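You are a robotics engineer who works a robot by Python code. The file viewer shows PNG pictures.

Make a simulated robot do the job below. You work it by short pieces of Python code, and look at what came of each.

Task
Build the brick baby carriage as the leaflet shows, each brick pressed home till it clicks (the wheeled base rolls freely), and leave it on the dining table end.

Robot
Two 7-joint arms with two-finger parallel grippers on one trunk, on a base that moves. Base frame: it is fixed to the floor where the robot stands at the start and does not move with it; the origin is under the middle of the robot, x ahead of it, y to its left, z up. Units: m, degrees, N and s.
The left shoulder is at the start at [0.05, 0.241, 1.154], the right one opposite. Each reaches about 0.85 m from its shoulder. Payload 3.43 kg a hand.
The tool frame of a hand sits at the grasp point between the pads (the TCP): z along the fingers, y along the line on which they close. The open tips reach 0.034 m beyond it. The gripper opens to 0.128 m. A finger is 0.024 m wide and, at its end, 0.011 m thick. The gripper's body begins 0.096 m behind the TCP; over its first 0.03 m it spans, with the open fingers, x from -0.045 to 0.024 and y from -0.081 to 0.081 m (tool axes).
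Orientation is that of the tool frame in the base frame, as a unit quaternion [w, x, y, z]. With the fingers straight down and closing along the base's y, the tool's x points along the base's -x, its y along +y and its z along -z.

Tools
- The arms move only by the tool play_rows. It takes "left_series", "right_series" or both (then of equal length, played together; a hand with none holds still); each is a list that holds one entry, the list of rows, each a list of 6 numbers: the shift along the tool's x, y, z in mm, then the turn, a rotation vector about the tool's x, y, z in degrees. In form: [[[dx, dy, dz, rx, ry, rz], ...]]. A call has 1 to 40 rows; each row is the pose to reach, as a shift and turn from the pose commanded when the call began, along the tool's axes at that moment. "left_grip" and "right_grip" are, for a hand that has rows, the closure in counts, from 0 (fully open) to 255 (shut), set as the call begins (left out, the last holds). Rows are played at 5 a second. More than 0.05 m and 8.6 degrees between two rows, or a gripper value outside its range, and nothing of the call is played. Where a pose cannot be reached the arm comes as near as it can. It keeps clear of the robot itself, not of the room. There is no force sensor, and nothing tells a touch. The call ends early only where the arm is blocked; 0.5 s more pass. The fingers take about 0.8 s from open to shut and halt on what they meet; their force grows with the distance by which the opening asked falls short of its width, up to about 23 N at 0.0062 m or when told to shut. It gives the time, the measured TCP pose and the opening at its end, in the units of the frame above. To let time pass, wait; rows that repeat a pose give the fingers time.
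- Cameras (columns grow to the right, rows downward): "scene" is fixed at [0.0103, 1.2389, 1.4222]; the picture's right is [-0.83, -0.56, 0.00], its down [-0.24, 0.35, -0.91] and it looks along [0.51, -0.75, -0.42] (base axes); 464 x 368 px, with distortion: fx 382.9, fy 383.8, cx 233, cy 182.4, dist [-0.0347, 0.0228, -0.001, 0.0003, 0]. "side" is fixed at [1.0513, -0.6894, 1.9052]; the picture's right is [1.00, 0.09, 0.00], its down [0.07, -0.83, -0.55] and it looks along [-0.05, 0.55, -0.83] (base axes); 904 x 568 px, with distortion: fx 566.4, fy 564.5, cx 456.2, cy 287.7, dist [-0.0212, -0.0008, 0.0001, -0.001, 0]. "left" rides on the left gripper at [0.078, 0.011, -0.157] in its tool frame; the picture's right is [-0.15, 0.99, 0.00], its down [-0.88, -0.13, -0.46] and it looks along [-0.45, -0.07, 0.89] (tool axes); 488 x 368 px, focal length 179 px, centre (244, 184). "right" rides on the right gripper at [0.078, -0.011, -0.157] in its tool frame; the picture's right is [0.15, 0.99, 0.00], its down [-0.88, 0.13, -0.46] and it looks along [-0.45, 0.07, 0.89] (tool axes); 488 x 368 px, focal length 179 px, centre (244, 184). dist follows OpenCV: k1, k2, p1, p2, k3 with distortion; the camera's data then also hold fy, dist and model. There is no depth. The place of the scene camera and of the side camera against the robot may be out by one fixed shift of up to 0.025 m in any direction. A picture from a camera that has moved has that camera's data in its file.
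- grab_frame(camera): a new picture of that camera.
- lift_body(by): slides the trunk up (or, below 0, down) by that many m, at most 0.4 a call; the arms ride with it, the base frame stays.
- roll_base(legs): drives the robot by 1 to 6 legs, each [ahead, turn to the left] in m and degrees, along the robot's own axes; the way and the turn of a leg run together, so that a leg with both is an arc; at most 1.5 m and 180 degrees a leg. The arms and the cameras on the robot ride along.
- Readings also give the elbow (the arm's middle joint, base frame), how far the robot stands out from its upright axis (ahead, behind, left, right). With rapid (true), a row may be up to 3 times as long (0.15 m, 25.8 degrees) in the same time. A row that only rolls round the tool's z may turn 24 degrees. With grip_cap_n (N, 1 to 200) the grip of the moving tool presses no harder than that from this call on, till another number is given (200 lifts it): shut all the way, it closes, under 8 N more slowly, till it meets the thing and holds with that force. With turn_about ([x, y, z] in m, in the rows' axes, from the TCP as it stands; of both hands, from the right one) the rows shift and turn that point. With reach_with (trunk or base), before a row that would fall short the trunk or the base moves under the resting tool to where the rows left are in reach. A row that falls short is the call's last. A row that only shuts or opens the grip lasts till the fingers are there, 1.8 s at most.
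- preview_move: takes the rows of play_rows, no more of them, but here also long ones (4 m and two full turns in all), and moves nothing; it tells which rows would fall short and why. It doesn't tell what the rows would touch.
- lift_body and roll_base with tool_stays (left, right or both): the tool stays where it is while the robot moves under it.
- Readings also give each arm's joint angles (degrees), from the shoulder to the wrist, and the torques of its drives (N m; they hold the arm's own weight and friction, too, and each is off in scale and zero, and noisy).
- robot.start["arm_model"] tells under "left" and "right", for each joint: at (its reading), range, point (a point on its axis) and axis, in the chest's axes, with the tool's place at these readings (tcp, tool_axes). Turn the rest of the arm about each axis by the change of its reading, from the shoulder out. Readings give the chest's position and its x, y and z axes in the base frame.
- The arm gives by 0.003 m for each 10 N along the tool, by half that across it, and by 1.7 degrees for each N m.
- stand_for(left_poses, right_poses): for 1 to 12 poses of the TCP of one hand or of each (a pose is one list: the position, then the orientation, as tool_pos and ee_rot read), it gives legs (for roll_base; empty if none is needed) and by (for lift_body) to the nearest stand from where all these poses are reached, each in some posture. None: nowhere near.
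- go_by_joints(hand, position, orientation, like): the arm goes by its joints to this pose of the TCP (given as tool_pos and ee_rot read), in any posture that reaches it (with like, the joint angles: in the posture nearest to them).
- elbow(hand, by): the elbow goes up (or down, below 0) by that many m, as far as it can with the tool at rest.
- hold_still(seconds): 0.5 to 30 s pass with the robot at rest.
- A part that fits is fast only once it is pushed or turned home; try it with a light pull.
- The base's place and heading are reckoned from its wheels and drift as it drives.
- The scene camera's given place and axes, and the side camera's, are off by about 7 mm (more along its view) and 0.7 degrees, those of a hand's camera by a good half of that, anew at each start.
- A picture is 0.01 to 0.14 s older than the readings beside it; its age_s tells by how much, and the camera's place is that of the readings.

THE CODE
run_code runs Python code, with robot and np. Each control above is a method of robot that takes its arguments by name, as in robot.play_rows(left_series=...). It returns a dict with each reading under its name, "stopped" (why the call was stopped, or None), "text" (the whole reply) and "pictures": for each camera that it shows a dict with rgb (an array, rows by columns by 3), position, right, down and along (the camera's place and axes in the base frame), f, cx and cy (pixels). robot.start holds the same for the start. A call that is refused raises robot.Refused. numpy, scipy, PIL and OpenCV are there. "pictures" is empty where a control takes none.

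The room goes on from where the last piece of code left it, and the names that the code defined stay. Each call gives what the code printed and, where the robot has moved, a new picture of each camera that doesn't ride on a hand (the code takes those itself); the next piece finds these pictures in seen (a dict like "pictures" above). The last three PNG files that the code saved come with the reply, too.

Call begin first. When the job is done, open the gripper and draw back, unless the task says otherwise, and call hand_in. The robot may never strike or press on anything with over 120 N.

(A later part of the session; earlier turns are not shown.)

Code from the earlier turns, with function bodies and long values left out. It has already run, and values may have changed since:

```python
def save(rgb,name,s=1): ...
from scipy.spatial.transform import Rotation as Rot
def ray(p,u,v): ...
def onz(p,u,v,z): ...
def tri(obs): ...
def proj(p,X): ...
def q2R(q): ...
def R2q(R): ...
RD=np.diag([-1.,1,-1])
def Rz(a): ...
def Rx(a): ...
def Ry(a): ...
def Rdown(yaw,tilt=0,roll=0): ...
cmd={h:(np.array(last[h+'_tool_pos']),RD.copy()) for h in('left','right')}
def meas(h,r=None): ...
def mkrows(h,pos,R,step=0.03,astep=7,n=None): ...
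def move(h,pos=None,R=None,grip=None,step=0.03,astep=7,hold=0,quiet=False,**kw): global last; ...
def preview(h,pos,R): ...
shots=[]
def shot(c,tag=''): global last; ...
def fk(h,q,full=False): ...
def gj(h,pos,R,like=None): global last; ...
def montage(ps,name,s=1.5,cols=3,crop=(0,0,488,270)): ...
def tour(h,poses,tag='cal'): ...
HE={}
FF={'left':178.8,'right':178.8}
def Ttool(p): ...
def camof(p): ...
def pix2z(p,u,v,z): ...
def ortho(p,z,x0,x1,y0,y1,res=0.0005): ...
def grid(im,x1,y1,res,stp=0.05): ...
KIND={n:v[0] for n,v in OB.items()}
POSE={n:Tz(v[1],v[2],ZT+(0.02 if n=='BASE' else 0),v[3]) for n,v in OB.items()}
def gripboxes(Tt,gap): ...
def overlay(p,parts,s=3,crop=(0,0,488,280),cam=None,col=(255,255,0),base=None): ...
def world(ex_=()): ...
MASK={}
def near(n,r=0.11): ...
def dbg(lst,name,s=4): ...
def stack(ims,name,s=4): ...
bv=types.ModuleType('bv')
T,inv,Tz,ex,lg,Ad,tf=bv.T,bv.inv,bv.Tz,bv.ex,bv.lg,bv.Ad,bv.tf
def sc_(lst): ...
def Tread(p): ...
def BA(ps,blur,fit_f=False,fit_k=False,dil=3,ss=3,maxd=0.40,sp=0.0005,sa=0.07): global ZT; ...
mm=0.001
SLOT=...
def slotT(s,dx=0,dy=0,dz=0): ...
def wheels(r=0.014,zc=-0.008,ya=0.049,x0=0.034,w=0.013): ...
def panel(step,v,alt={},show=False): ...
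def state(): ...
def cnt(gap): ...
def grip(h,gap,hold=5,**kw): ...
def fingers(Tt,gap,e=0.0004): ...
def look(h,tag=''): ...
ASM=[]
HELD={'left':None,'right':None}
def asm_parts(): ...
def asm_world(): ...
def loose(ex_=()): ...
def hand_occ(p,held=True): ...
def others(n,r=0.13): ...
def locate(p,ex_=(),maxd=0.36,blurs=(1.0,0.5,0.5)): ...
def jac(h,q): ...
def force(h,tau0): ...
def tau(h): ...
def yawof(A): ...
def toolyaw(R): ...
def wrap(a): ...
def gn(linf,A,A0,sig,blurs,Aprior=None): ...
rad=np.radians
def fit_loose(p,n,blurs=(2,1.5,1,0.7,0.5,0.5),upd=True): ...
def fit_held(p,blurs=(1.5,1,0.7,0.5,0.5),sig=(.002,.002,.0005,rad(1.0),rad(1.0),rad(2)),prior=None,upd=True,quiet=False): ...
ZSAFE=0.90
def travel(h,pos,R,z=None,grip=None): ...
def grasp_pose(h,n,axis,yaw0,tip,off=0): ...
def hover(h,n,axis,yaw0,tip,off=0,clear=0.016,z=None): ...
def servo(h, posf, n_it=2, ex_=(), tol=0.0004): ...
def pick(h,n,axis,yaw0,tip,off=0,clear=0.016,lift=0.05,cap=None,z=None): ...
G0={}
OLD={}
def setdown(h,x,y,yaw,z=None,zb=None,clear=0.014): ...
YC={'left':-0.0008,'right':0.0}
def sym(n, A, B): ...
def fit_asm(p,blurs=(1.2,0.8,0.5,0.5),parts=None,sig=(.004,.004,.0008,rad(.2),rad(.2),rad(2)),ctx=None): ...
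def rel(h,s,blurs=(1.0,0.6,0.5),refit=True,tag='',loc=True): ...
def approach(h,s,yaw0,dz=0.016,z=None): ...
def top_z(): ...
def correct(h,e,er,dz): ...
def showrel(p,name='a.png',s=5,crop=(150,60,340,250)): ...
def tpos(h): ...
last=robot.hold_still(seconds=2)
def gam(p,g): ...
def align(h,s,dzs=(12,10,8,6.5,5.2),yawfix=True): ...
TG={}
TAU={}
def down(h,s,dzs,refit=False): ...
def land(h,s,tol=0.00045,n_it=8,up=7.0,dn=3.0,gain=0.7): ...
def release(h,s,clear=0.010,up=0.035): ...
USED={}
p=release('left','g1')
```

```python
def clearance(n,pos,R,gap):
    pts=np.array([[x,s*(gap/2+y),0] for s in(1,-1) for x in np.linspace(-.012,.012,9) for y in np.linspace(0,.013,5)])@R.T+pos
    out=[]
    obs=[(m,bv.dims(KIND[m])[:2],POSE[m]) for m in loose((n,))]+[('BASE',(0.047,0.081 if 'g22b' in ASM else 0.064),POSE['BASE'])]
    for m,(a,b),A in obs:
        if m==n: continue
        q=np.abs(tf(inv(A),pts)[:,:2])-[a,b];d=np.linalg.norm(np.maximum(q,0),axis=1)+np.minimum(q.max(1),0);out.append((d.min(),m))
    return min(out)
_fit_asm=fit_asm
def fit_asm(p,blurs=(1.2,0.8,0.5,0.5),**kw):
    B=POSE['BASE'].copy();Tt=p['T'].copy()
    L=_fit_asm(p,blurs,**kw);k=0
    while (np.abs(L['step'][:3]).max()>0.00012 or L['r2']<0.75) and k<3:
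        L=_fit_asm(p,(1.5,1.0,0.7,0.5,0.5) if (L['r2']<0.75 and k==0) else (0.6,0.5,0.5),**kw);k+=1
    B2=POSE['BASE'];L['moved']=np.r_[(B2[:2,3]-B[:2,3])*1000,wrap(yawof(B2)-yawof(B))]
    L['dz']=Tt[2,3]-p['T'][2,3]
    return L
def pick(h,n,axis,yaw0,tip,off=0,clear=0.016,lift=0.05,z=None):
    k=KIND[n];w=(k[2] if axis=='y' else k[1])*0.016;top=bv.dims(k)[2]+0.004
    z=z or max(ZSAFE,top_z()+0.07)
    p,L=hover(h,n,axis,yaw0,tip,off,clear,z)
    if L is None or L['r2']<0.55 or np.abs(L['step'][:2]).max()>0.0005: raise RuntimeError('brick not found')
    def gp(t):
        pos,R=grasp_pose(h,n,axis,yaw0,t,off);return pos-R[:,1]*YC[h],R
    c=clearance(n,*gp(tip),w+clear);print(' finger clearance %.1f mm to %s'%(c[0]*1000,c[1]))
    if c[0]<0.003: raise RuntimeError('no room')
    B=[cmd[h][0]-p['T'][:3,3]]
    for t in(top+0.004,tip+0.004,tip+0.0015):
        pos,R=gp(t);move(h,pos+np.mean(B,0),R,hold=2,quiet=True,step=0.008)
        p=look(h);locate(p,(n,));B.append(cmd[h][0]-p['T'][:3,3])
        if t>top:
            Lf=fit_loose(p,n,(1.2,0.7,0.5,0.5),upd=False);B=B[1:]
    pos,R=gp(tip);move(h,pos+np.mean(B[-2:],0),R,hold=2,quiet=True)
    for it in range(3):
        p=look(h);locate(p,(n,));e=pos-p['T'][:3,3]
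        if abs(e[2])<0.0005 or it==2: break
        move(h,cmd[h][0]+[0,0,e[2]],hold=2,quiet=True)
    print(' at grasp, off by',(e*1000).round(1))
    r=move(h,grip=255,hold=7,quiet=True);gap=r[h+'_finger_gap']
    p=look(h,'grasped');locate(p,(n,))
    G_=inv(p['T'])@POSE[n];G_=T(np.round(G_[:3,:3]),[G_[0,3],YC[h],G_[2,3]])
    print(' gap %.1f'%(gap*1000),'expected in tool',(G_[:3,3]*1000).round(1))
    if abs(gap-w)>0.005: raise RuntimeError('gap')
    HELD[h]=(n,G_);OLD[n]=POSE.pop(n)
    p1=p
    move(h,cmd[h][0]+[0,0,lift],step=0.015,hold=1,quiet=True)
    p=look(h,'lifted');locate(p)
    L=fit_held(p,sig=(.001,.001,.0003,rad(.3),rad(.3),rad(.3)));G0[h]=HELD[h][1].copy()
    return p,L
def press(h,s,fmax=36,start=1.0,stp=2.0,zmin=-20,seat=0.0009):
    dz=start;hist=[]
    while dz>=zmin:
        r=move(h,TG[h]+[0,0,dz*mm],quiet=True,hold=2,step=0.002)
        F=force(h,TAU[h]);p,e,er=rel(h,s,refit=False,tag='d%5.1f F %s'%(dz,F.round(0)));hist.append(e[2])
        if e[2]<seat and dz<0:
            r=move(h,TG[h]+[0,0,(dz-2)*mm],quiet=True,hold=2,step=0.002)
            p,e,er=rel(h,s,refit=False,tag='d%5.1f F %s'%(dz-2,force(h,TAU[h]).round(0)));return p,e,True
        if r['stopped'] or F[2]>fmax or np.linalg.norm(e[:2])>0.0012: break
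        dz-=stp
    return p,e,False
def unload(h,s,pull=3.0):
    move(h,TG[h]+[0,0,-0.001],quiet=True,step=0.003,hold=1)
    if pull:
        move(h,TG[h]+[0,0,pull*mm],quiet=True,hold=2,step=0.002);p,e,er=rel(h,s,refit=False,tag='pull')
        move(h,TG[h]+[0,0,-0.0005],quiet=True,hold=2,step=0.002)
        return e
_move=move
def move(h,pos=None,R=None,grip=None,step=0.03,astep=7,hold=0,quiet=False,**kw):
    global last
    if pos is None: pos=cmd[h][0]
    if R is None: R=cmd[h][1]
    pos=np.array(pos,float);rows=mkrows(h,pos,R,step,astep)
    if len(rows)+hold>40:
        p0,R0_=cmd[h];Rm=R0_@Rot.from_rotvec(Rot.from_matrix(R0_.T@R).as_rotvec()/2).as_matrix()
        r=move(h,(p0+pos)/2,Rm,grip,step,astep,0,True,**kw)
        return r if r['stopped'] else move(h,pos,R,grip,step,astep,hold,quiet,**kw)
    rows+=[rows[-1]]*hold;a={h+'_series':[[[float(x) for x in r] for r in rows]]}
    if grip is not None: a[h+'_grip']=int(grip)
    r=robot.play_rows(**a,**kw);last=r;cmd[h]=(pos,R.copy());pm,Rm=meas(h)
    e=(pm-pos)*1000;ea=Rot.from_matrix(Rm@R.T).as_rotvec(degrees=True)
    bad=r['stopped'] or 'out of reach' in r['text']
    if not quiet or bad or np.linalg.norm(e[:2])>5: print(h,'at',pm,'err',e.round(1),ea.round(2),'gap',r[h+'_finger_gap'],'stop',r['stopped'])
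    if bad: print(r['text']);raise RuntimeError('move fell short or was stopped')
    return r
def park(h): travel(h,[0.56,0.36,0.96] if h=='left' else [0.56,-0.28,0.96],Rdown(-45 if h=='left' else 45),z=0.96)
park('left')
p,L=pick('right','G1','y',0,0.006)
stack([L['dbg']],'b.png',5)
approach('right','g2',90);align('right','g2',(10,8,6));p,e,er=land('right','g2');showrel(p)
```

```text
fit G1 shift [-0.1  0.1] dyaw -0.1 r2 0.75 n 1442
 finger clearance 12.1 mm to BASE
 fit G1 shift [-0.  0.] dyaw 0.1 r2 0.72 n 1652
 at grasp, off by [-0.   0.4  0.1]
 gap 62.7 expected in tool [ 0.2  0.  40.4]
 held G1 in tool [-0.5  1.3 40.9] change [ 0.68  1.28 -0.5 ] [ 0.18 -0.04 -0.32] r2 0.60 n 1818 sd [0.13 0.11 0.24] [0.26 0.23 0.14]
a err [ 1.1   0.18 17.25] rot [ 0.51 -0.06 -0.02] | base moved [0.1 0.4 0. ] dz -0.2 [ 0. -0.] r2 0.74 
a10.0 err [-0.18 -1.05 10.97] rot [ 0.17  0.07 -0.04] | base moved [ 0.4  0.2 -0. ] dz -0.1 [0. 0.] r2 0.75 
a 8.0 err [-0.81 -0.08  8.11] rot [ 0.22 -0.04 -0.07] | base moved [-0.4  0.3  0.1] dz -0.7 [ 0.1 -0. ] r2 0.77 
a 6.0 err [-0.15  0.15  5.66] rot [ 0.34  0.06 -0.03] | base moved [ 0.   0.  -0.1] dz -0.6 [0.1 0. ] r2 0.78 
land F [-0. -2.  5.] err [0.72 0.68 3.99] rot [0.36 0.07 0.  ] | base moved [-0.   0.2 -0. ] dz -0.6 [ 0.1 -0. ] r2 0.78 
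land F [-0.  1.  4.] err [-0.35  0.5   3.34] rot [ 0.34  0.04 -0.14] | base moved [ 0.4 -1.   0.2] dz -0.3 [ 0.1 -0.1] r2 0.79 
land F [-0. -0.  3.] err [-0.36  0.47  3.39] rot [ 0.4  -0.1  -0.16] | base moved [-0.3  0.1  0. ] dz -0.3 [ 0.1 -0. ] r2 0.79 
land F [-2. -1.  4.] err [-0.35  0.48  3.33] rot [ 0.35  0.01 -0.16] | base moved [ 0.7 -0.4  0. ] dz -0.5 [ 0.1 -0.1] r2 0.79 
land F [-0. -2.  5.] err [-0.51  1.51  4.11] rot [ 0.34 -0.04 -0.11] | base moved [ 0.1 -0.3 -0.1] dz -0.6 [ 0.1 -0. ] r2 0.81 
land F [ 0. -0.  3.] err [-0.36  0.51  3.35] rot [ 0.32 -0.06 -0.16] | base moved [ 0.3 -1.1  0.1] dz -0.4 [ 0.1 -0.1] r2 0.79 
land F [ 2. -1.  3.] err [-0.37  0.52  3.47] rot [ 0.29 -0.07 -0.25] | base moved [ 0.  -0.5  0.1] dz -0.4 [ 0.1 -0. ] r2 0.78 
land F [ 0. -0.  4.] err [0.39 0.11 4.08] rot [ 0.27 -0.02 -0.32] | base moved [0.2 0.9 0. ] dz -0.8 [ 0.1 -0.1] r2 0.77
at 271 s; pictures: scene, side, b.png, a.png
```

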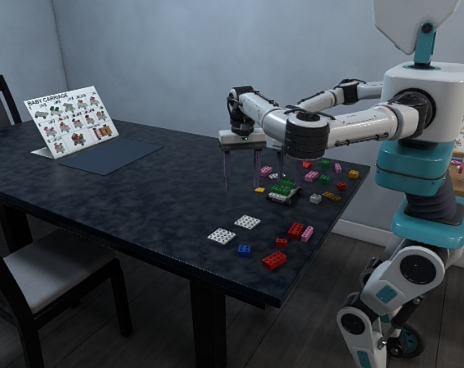

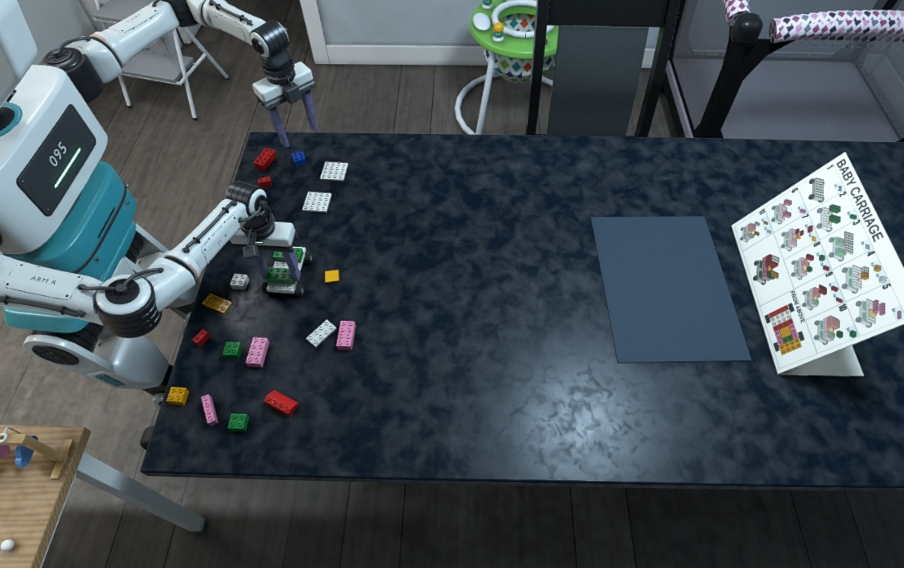

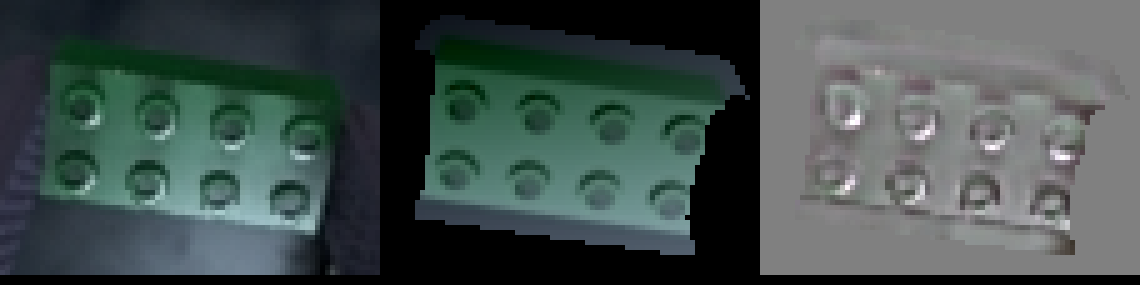

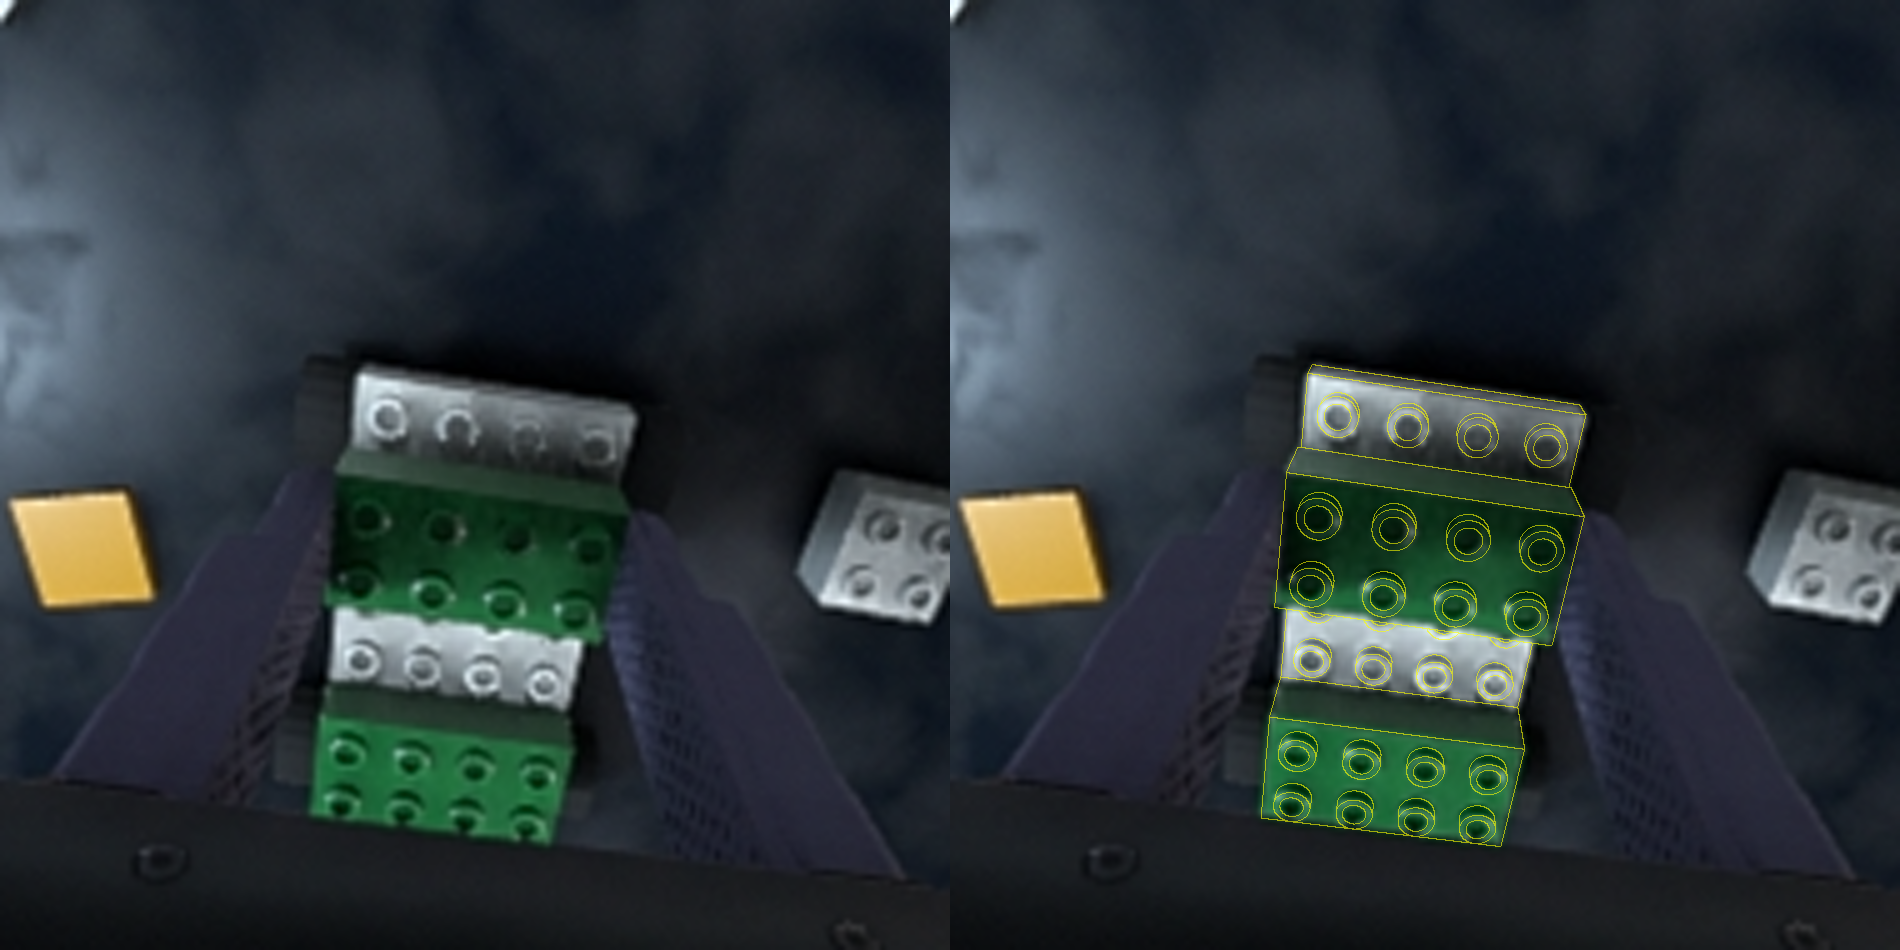

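```python
YC['right']=0.00095
HELD['right']=('G1',T(np.round(G0['right'][:3,:3]),[0.0,YC['right'],0.0407]));G0['right']=HELD['right'][1].copy()
def land(h,s,tol=0.0005,n_it=10,up=6.5,dn=2.5,zeng=0.00372):
    for it in range(n_it):
        move(h,TG[h]+[0,0,up*mm],quiet=True,hold=1,step=0.004);TAU[h]=tau(h)
        move(h,TG[h]+[0,0,dn*mm],quiet=True,hold=2,step=0.002)
        p,e,er=rel(h,s,refit=False,tag='land F %s'%force(h,TAU[h]).round(0));d=np.linalg.norm(e[:2])
        if (d<0.0009 and e[2]<zeng) or d<0.0003 or e[2]<0.003: return p,e,True
        TG[h]=TG[h]-np.r_[e[:2],0]*(0.7 if d>0.001 else 0.5)
    return p,e,False
p,e,ok=land('right','g2')
if ok:
    p,e,ok=press('right','g2');print('seated',ok)
showrel(p)
```

```text
land F [ 1. -0.  5.] err [ 0.69 -0.25  4.19] rot [ 0.38 -0.24 -0.02] | base moved [ 0.2  0.7 -0.1] dz -0.1 [ 0.1 -0. ] r2 0.78 
land F [ 0. -1.  5.] err [-0.94 -0.46  4.27] rot [ 0.27 -0.24  0.14] | base moved [ 0.2 -0.9 -0.1] dz -0.4 [ 0.1 -0.1] r2 0.78 
land F [-1. -1.  4.] err [-0.03  0.01  3.49] rot [ 0.29 -0.17  0.19] | base moved [-0.  -0.1 -0. ] dz -0.2 [ 0.1 -0. ] r2 0.79 
d  1.0 F [-1. -1.  6.] err [-0.02 -0.03  3.5 ] rot [ 0.35 -0.09  0.18] | base moved [-0.1  0.8  0. ] dz -0.5 [ 0.1 -0. ] r2 0.79 
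d -1.0 F [-1. -1. 13.] err [0.02 0.   3.09] rot [ 0.6  -0.15  0.21] | base moved [-0.1  0.1  0. ] dz -0.5 [ 0.1 -0. ] r2 0.79 
d -3.0 F [-0. -2. 15.] err [ 0.02 -0.01  3.02] rot [ 0.64 -0.29  0.2 ] | base moved [-0.1 -0.1  0. ] dz -0.7 [ 0.2 -0. ] r2 0.79 
d -5.0 F [-1. -3. 22.] err [ 0.01 -0.03  2.94] rot [ 0.59 -0.3   0.2 ] | base moved [ 0.1  0.4 -0. ] dz -0.6 [0.1 0. ] r2 0.79 
d -7.0 F [-1. -3. 25.] err [ 0.   -0.02  2.85] rot [ 0.63 -0.28  0.2 ] | base moved [-0.2  0.7 -0. ] dz -0.7 [0.1 0. ] r2 0.79 
d -9.0 F [-0. -2. 24.] err [ 0.06 -0.02  0.18] rot [ 0.77 -0.49  0.2 ] | base moved [ 0.3  0.3 -0. ] dz -0.2 [ 0.1 -0. ] r2 0.79 
d-11.0 F [-2. -3. 28.] err [ 0.07 -0.04 -0.04] rot [ 0.77 -0.2   0.19] | base moved [0.  0.3 0. ] dz -0.3 [0.1 0. ] r2 0.79 
seated True
at 282 s; pictures: scene, side, a.png
```

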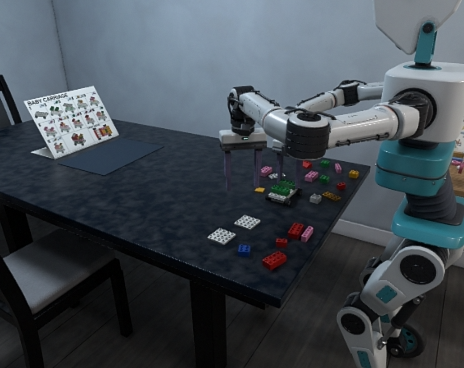

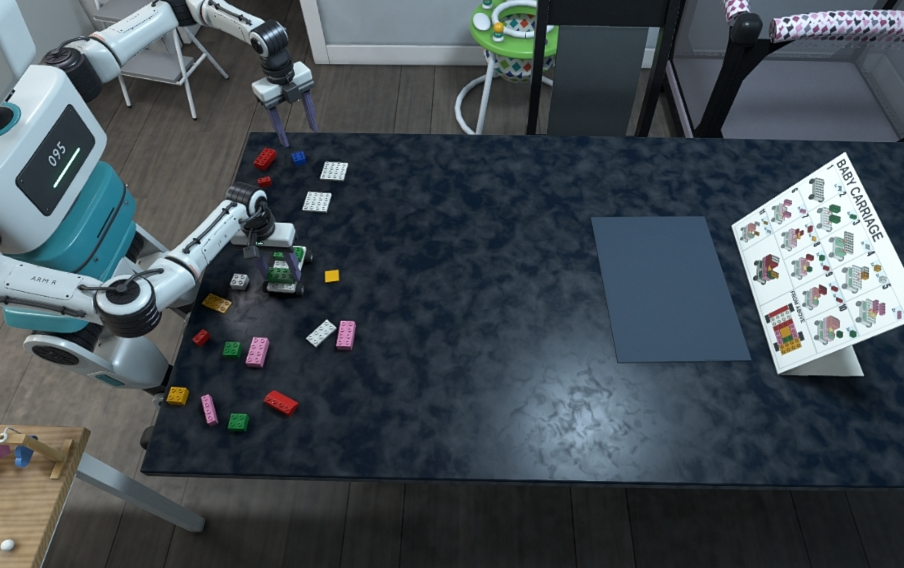

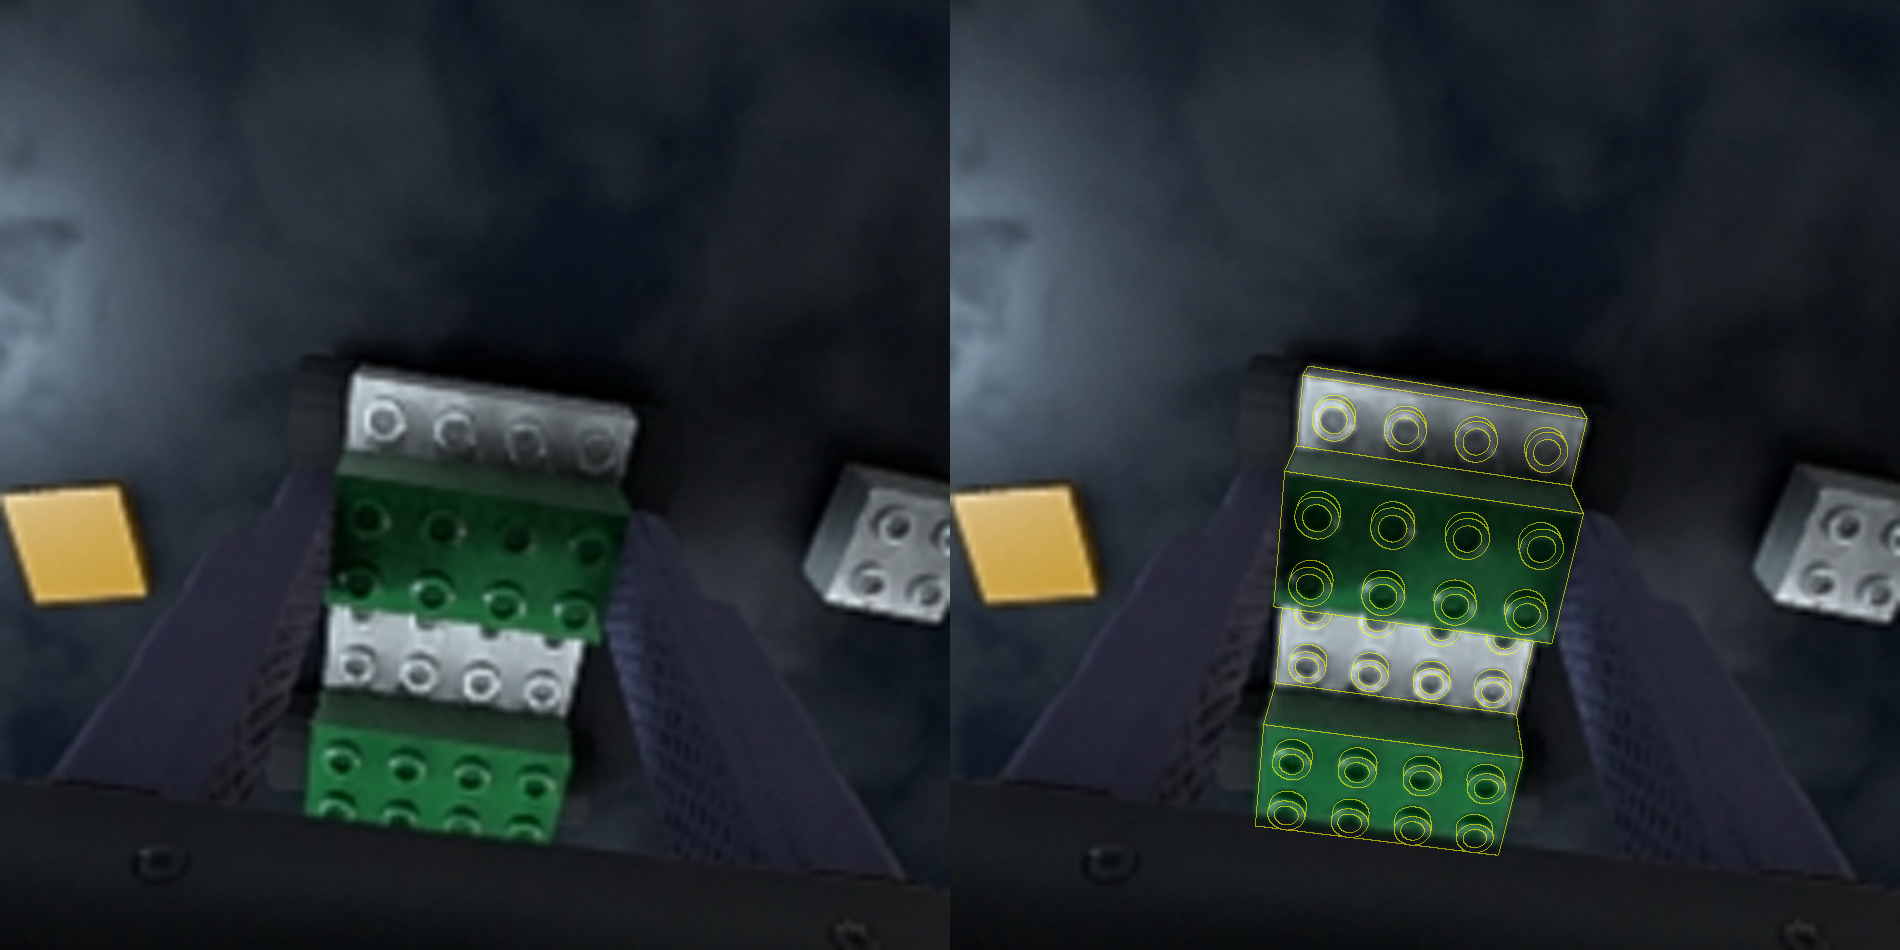

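```python
unload('right','g2');p=release('right','g2');park('right')
_pick=pick
def pick2(h,n,axis,yaw0,tip,wfit=0.3,**kw):
    p,L=_pick(h,n,axis,yaw0,tip,**kw)
    pg=[q for q in shots if q['tag']=='grasped'][-1]
    Ge=inv(pg['T'])@OLD[n];Gf=HELD[h][1];t=Ge[:3,3].copy();t[1]=YC[h]
    d=Gf[:3,3]-t
    if np.abs(d).max()>0.0012: print(' !! in-hand fit differs by',(d*1000).round(1))
    t=t+d*[wfit,0.15,wfit]
    HELD[h]=(n,T(np.round(Ge[:3,:3]),t));G0[h]=HELD[h][1].copy();print(' use',(t*1000).round(2))
    return p,L
def place(h,s,yaw0,fmax=36,pull=3.0,rel_=True,clear=0.010):
    approach(h,s,yaw0);align(h,s,(10,8,6));p,e,ok=land(h,s)
    if ok: p,e,ok=press(h,s,fmax=fmax)
    showrel(p,'a.png');print('SEATED',ok)
    if ok and rel_:
        unload(h,s,pull);p=release(h,s,clear);showrel(p,'b.png')
    return ok
p,L=pick2('left','WP1','x',-90,0.0012)
ok=place('left','wp2',-90)
```

```text
pull err [ 0.03 -0.15  0.27] rot [ 0.44 -0.28  0.15] | base moved [-0.9 -3.1  0. ] dz 2.0 [ 0.3 -0. ] r2 0.78 
 released; base moved [ 1.3  0.3 -0.1] r2 0.74 at [0.5696 0.0535] yaw -179.9
 fit WP1 shift [ 0. -0.] dyaw 0.1 r2 0.84 n 2637
 finger clearance 72.6 mm to WP2
 fit WP1 shift [ 0.  -0.1] dyaw -0.0 r2 0.81 n 2889
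 at grasp, off by [-1.   0.3 -0.4]
 gap 62.6 expected in tool [ 0.4 -0.8 35.2]
 held WP1 in tool [ 0.4 -0.8 35. ] change [0.01 0.07 0.17] [ 0.01 -0.06  0.11] r2 0.81 n 3095 sd [0.04 0.07 0.15] [0.13 0.18 0.07]
 use [ 0.39 -0.8  35.14]
a err [ 2.82 -2.04 15.71] rot [-0.15 -0.2  -0.32] | base moved [-0.6 -0.2  0. ] dz -1.0 [-0.1 -0.2] r2 0.84 
a10.0 err [-0.83  0.21 10.69] rot [-0.18 -0.21  0.22] | base moved [ 0.3  0.1 -0.1] dz -1.1 [-0.2 -0.2] r2 0.85 
a 8.0 err [0.25 0.93 8.23] rot [-0.23 -0.24  0.25] | base moved [ 0.   0.  -0.1] dz -1.2 [-0.3 -0.3] r2 0.85 
a 6.0 err [-0.04  0.51  7.17] rot [-0.23 -0.28  0.22] | base moved [ 0. -0.  0.] dz -1.1 [-0.3 -0.3] r2 0.85 
land F [ 0. -0.  3.] err [0.35 1.64 4.66] rot [-0.28 -0.18  0.21] | base moved [ 0.1 -0.4 -0. ] dz -1.2 [-0.3 -0.3] r2 0.87 
land F [-1.  1.  7.] err [-0.58  1.01  4.65] rot [-0.24 -0.17  0.21] | base moved [-0.1 -0.7  0. ] dz -1.2 [-0.3 -0.2] r2 0.87 
land F [-1.  1.  5.] err [-0.13 -0.07  3.93] rot [-0.26 -0.25 -0.17] | base moved [-0.1  0.3  0.4] dz -1.1 [-0.3 -0.3] r2 0.86 
d  1.0 F [-0.  1.  9.] err [-0.12 -0.05  3.98] rot [-0.37 -0.38 -0.16] | base moved [ 0.   0.1 -0. ] dz -1.4 [-0.3 -0.3] r2 0.86 
d -1.0 F [-1.  1. 12.] err [-0.14 -0.06  3.86] rot [-0.39 -0.41 -0.19] | base moved [-0.  -0.1  0. ] dz -1.3 [-0.3 -0.3] r2 0.86 
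d -3.0 F [-1.  2. 15.] err [-0.13 -0.06  3.78] rot [-0.43 -0.44 -0.17] | base moved [-0.  -0.4 -0. ] dz -1.4 [-0.3 -0.3] r2 0.86 
d -5.0 F [-3.  2. 20.] err [-0.1  -0.07  3.57] rot [-0.47 -0.34 -0.19] | base moved [-0.  -0.8  0. ] dz -1.2 [-0.3 -0.3] r2 0.86 
d -7.0 F [-2.  1. 23.] err [-0.08 -0.06  3.49] rot [-0.56 -0.42 -0.18] | base moved [ 0.  -0.3  0. ] dz -1.3 [-0.3 -0.3] r2 0.85 
d -9.0 F [-3.  1. 25.] err [-0.09 -0.06  3.36] rot [-0.62 -0.49 -0.2 ] | base moved [-0.  -0.2  0. ] dz -1.3 [-0.3 -0.3] r2 0.85 
d-11.0 F [-1.  2. 24.] err [-0.11 -0.07 -0.47] rot [-0.56 -0.53 -0.06] | base moved [ 0.1 -0.5 -0. ] dz -1.2 [-0.3 -0.2] r2 0.86 
d-13.0 F [-3.  2. 27.] err [-0.07 -0.07 -0.69] rot [-0.55 -0.35 -0.07] | base moved [ 0.  -0.1 -0. ] dz -1.1 [-0.3 -0.2] r2 0.86 
SEATED True
pull err [-0.11 -0.07 -0.63] rot [-0.47 -0.43 -0.06] | base moved [ 0.7  2.7 -0.1] dz 1.9 [-0.6 -0.1] r2 0.87 
 released; base moved [-0.3 -1.2 -0.1] r2 0.85 at [0.5697 0.0516] yaw -179.7
at 329 s; pictures: scene, side, a.png, b.png
```

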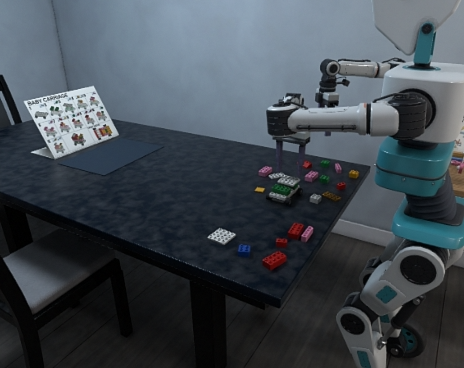

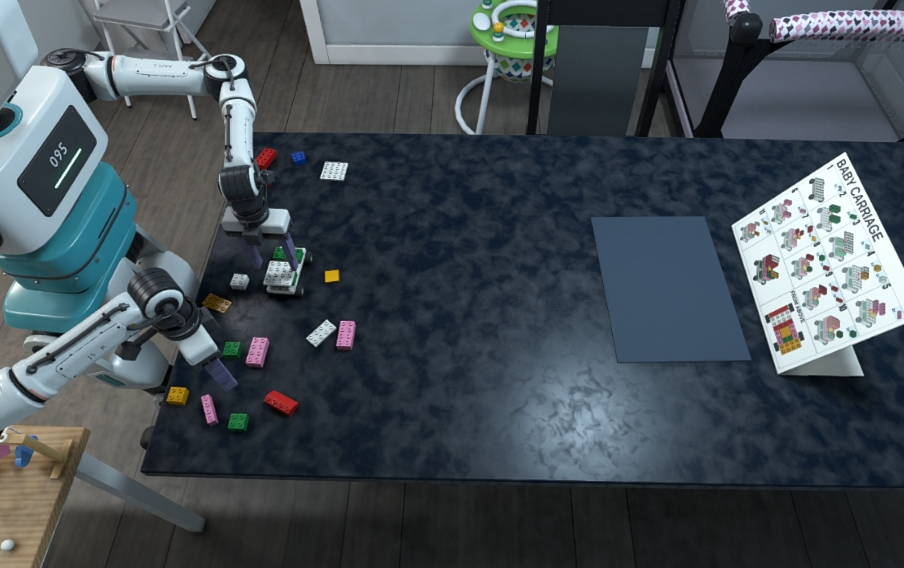

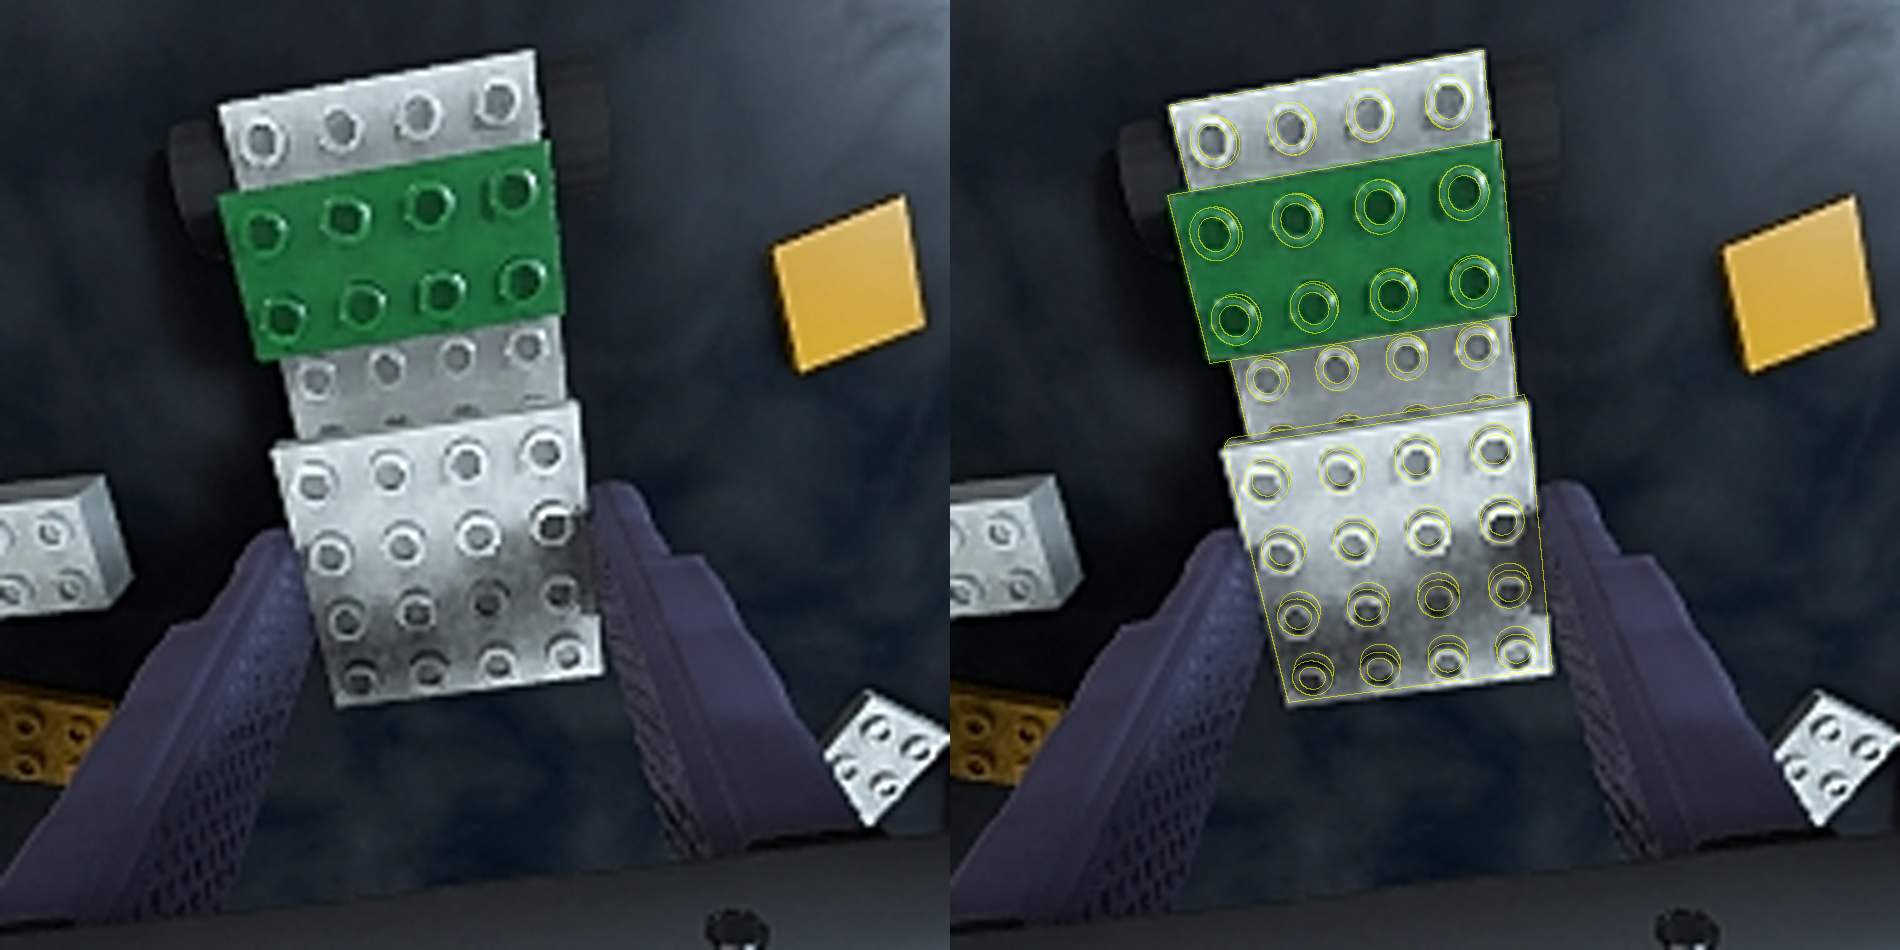

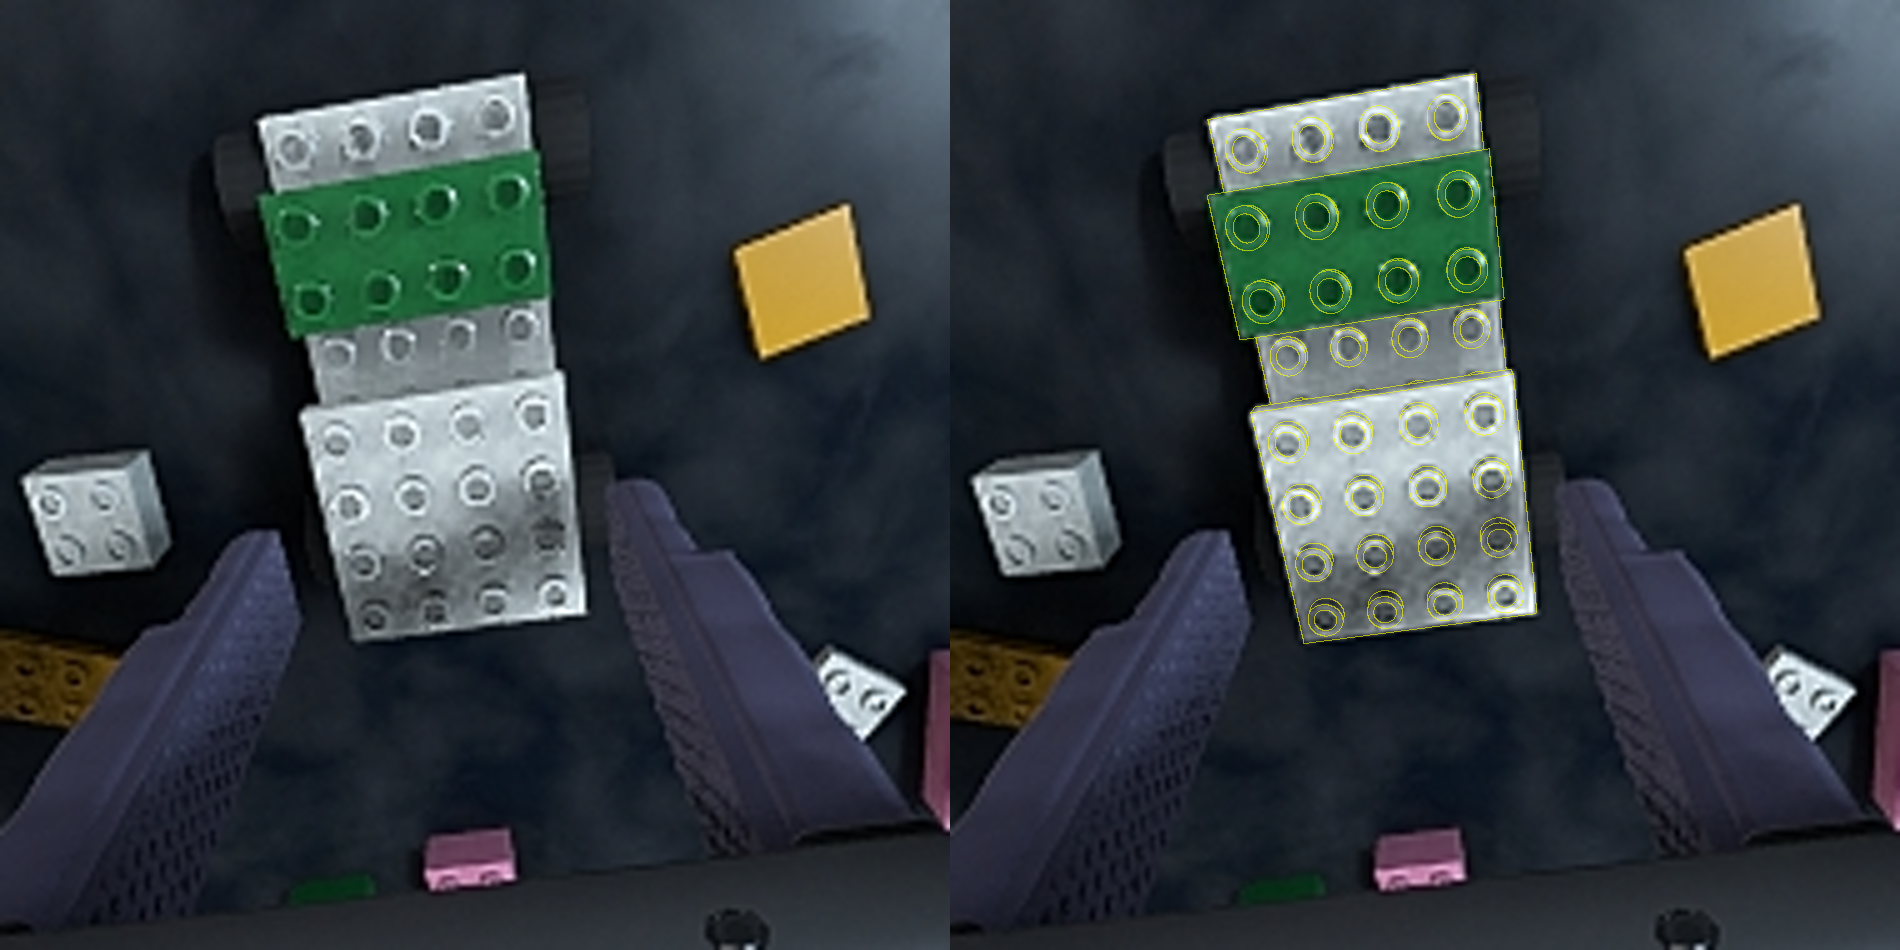

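```python
def verify(p,s,quiet=False):
    h=p['cam'];A0=POSE['BASE']@slotT(s);k=SLOT[s][0]
    ctx=[(('w',4,8),POSE['BASE'])]+[(SLOT[t][0],POSE['BASE']@slotT(t)) for t in ASM if t!=s]
    o=[]
    for dz in(0,0.003):
        f=lambda A,b:[bv.lin(p['rgb'],h,camof(p),A,[(k,np.eye(4))],hand_occ(p),MASK[h],blur=b,ss=3,ctx=ctx)]
        A,L=gn(f,A0@Tz(0,0,dz,0),A0,[.0002,.0002,.005,rad(.3),rad(.3),rad(.3)],(0.8,0.5,0.5,0.5))
        if L is None: return None
        o.append((A[2,3]-A0[2,3])*1000)
    if not quiet: print(' verify',s,'height over seat %.1f / %.1f mm, sd %.2f, r2 %.2f'%(o[0],o[1],L['cov'][2]*1000,L['r2']))
    return o[0],o[1],L['cov'][2]*1000
p=shots[-1];verify(p,'wp2');verify(p,'g1')
def place(h,s,yaw0,fmax=36,pull=3.0,rel_=True,clear=0.010):
    approach(h,s,yaw0);align(h,s,(10,8,6));p,e,ok=land(h,s)
    if ok: p,e,ok=press(h,s,fmax=fmax)
    print('SEATED',ok)
    if ok and rel_:
        unload(h,s,pull);p=release(h,s,clear);verify(p,s)
    showrel(p,'a.png',s=4)
    return ok
p,L=pick2('left','WP2','x',-90,0.001)
ok=place('left','wp1',-90)
```

```text
verify wp2 height over seat 0.5 / 0.6 mm, sd 0.17, r2 0.85
 verify g1 height over seat -2.3 / -2.3 mm, sd 0.22, r2 0.78
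 fit WP2 shift [-0. -0.] dyaw -0.1 r2 0.84 n 2645
 finger clearance 36.4 mm to BLUE
 fit WP2 shift [ 0.  -0.1] dyaw 0.0 r2 0.83 n 2869
 at grasp, off by [-0.8  0.6  0.2]
 gap 62.9 expected in tool [ 0.8 -0.8 34.4]
 held WP2 in tool [ 2.5 -0.8 34.8] change [ 0.04  1.76 -0.41] [ 0.23 -0.2   0.05] r2 0.80 n 3146 sd [0.04 0.08 0.15] [0.14 0.19 0.07]
 !! in-hand fit differs by [1.8 0.  0.4]
 use [ 1.29 -0.79 34.51]
a err [ 1.31 -0.86 13.36] rot [-0.09  0.24 -0.  ] | base moved [0.2 0.3 0. ] dz 1.7 [-0.2  0.2] r2 0.93 
a10.0 err [ 0.78 -0.1   9.28] rot [-0.22  0.27  0.04] | base moved [ 0.1 -0.1  0.1] dz 2.2 [-0.2  0.1] r2 0.93 
a 8.0 err [-0.65  0.23  8.25] rot [-0.24  0.16  0.09] | base moved [-0.4  0.7 -0.1] dz 2.5 [-0.1  0.1] r2 0.92 
a 6.0 err [ 0.7  -0.01  6.28] rot [-0.1   0.03  0.11] | base moved [-0.5 -0.2  0. ] dz 3.2 [-0.5  0.2] r2 0.92 
land F [ 0.  0. -1.] err [-0.35 -0.85  3.28] rot [-0.01  0.23  0.06] | base moved [-0.   0.5 -0. ] dz 3.8 [-0.4  0.2] r2 0.93 
land F [-0.  1.  1.] err [-0.07  0.65  2.22] rot [-0.07  0.18  0.08] | base moved [ 0.9 -1.1  0. ] dz 1.8 [-0.4  0.2] r2 0.92 
d  1.0 F [0. 0. 4.] err [-0.03  0.65  2.05] rot [-0.27  0.24  0.06] | base moved [-0.1 -0.   0.1] dz 2.3 [-0.1  0. ] r2 0.93 
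d -1.0 F [-1.  1.  8.] err [-0.07  0.64  2.04] rot [-0.42  0.28  0.08] | base moved [-0.  -1.6 -0.1] dz 2.4 [-0.4  0.2] r2 0.92 
d -3.0 F [-0.  1. 12.] err [-0.05  0.67  1.93] rot [-0.6   0.3   0.06] | base moved [-0.1  0.3  0. ] dz 2.5 [-0.1  0. ] r2 0.92 
d -5.0 F [-2.  1. 17.] err [-0.05  0.67  1.98] rot [-0.55  0.27  0.07] | base moved [ 0.  -0.3 -0. ] dz 2.4 [-0.3  0.1] r2 0.92 
d -7.0 F [-2.  0. 20.] err [0.01 0.66 1.99] rot [-0.42  0.17  0.02] | base moved [ 0.2 -0.7  0.1] dz 2.1 [-0.5  0.2] r2 0.92 
d -9.0 F [-3.  1. 23.] err [0.07 0.67 1.82] rot [-0.56  0.13 -0.01] | base moved [ 0. -0.  0.] dz 2.3 [-0.1  0. ] r2 0.93 
d-11.0 F [-5.  2. 26.] err [0.12 0.65 0.61] rot [-0.63  0.17 -0.02] | base moved [-0.4  0.4 -0.1] dz 2.6 [-0.2  0.1] r2 0.93 
d-13.0 F [-4.  1. 25.] err [ 0.18  0.7  -1.82] rot [-0.55  0.08 -0.01] | base moved [ 0.5 -0.7  0.1] dz 2.1 [-0.5  0.2] r2 0.92 
SEATED True
pull err [0.27 0.83 2.87] rot [-0.2   0.27  0.02] | base moved [0.  2.6 0. ] dz 2.1 [-0.1  0.1] r2 0.92 
 released; base moved [-0.1  1.   0.4] r2 0.84 at [0.57   0.0526] yaw -179.2
 verify wp1 height over seat 0.3 / 0.5 mm, sd 0.20, r2 0.81
at 366 s; pictures: scene, side, a.png
```

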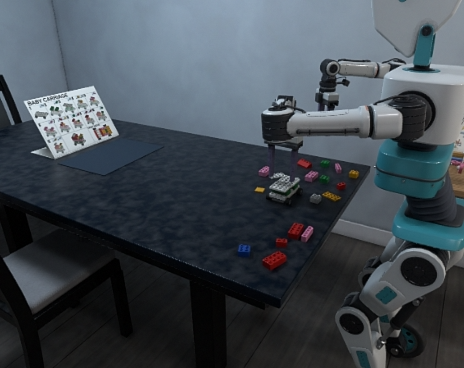

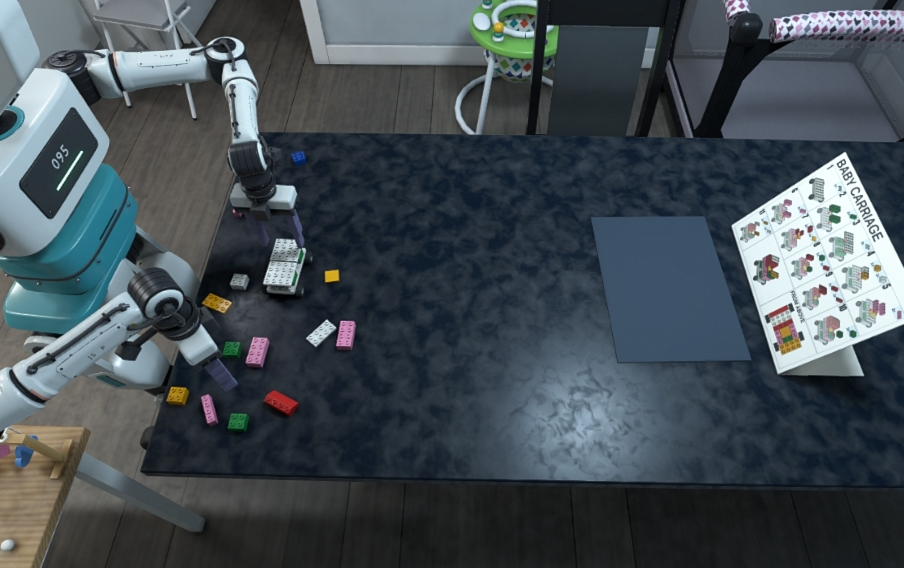

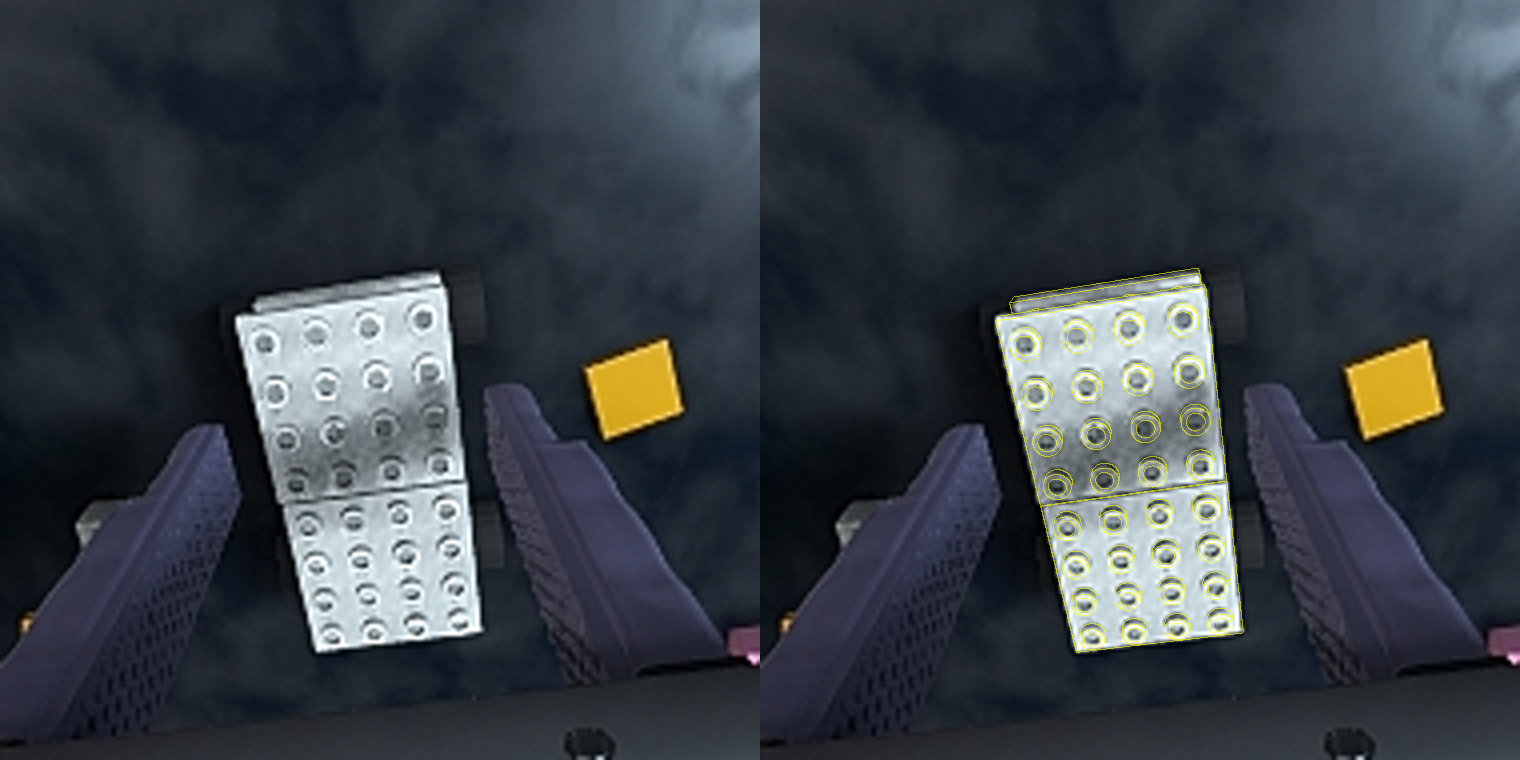

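```python
def viewpose(h,az,el,dist,tgt,pix=(244,95)):
    # az: heading of the view, el: degrees below level
    v=HE[h][:3,:3]@np.array([(pix[0]-243.5)/FF[h],(pix[1]-183.5)/FF[h],1]);v/=np.linalg.norm(v)
    d=np.array([np.cos(rad(el))*np.cos(rad(az)),np.cos(rad(el))*np.sin(rad(az)),-np.sin(rad(el))])
    R=Rz(az)@Ry(-(90-el))@RD
    w=R@v;ax=np.cross(w,d);R=Rot.from_rotvec(ax/np.linalg.norm(ax)*np.arcsin(np.linalg.norm(ax))).as_matrix()@R
    return np.array(tgt)-d*dist-R@HE[h][:3,3],R
tg=np.r_[POSE['BASE'][:2,3],0.812]
for az in(0,-30,-45,-60):
    pos,R=viewpose('left',az,22,0.19,tg);print(az,pos.round(3),(pos+R@HE['left'][:3,3]).round(3),(pos+R[:,2]*0.034).round(3),preview('left',pos,R))
```

```text
0 [0.567 0.037 0.895] [0.394 0.053 0.883] [0.599 0.037 0.882] every row is in reach
-30 [0.56  0.04  0.895] [0.417 0.141 0.883] [0.587 0.024 0.882] every row is in reach
-45 [0.557 0.043 0.895] [0.445 0.177 0.883] [0.579 0.021 0.882] every row is in reach
-60 [0.555 0.047 0.895] [0.482 0.205 0.883] [0.571 0.02  0.882] every row is in reach
at 366 s; pictures: scene, side
```

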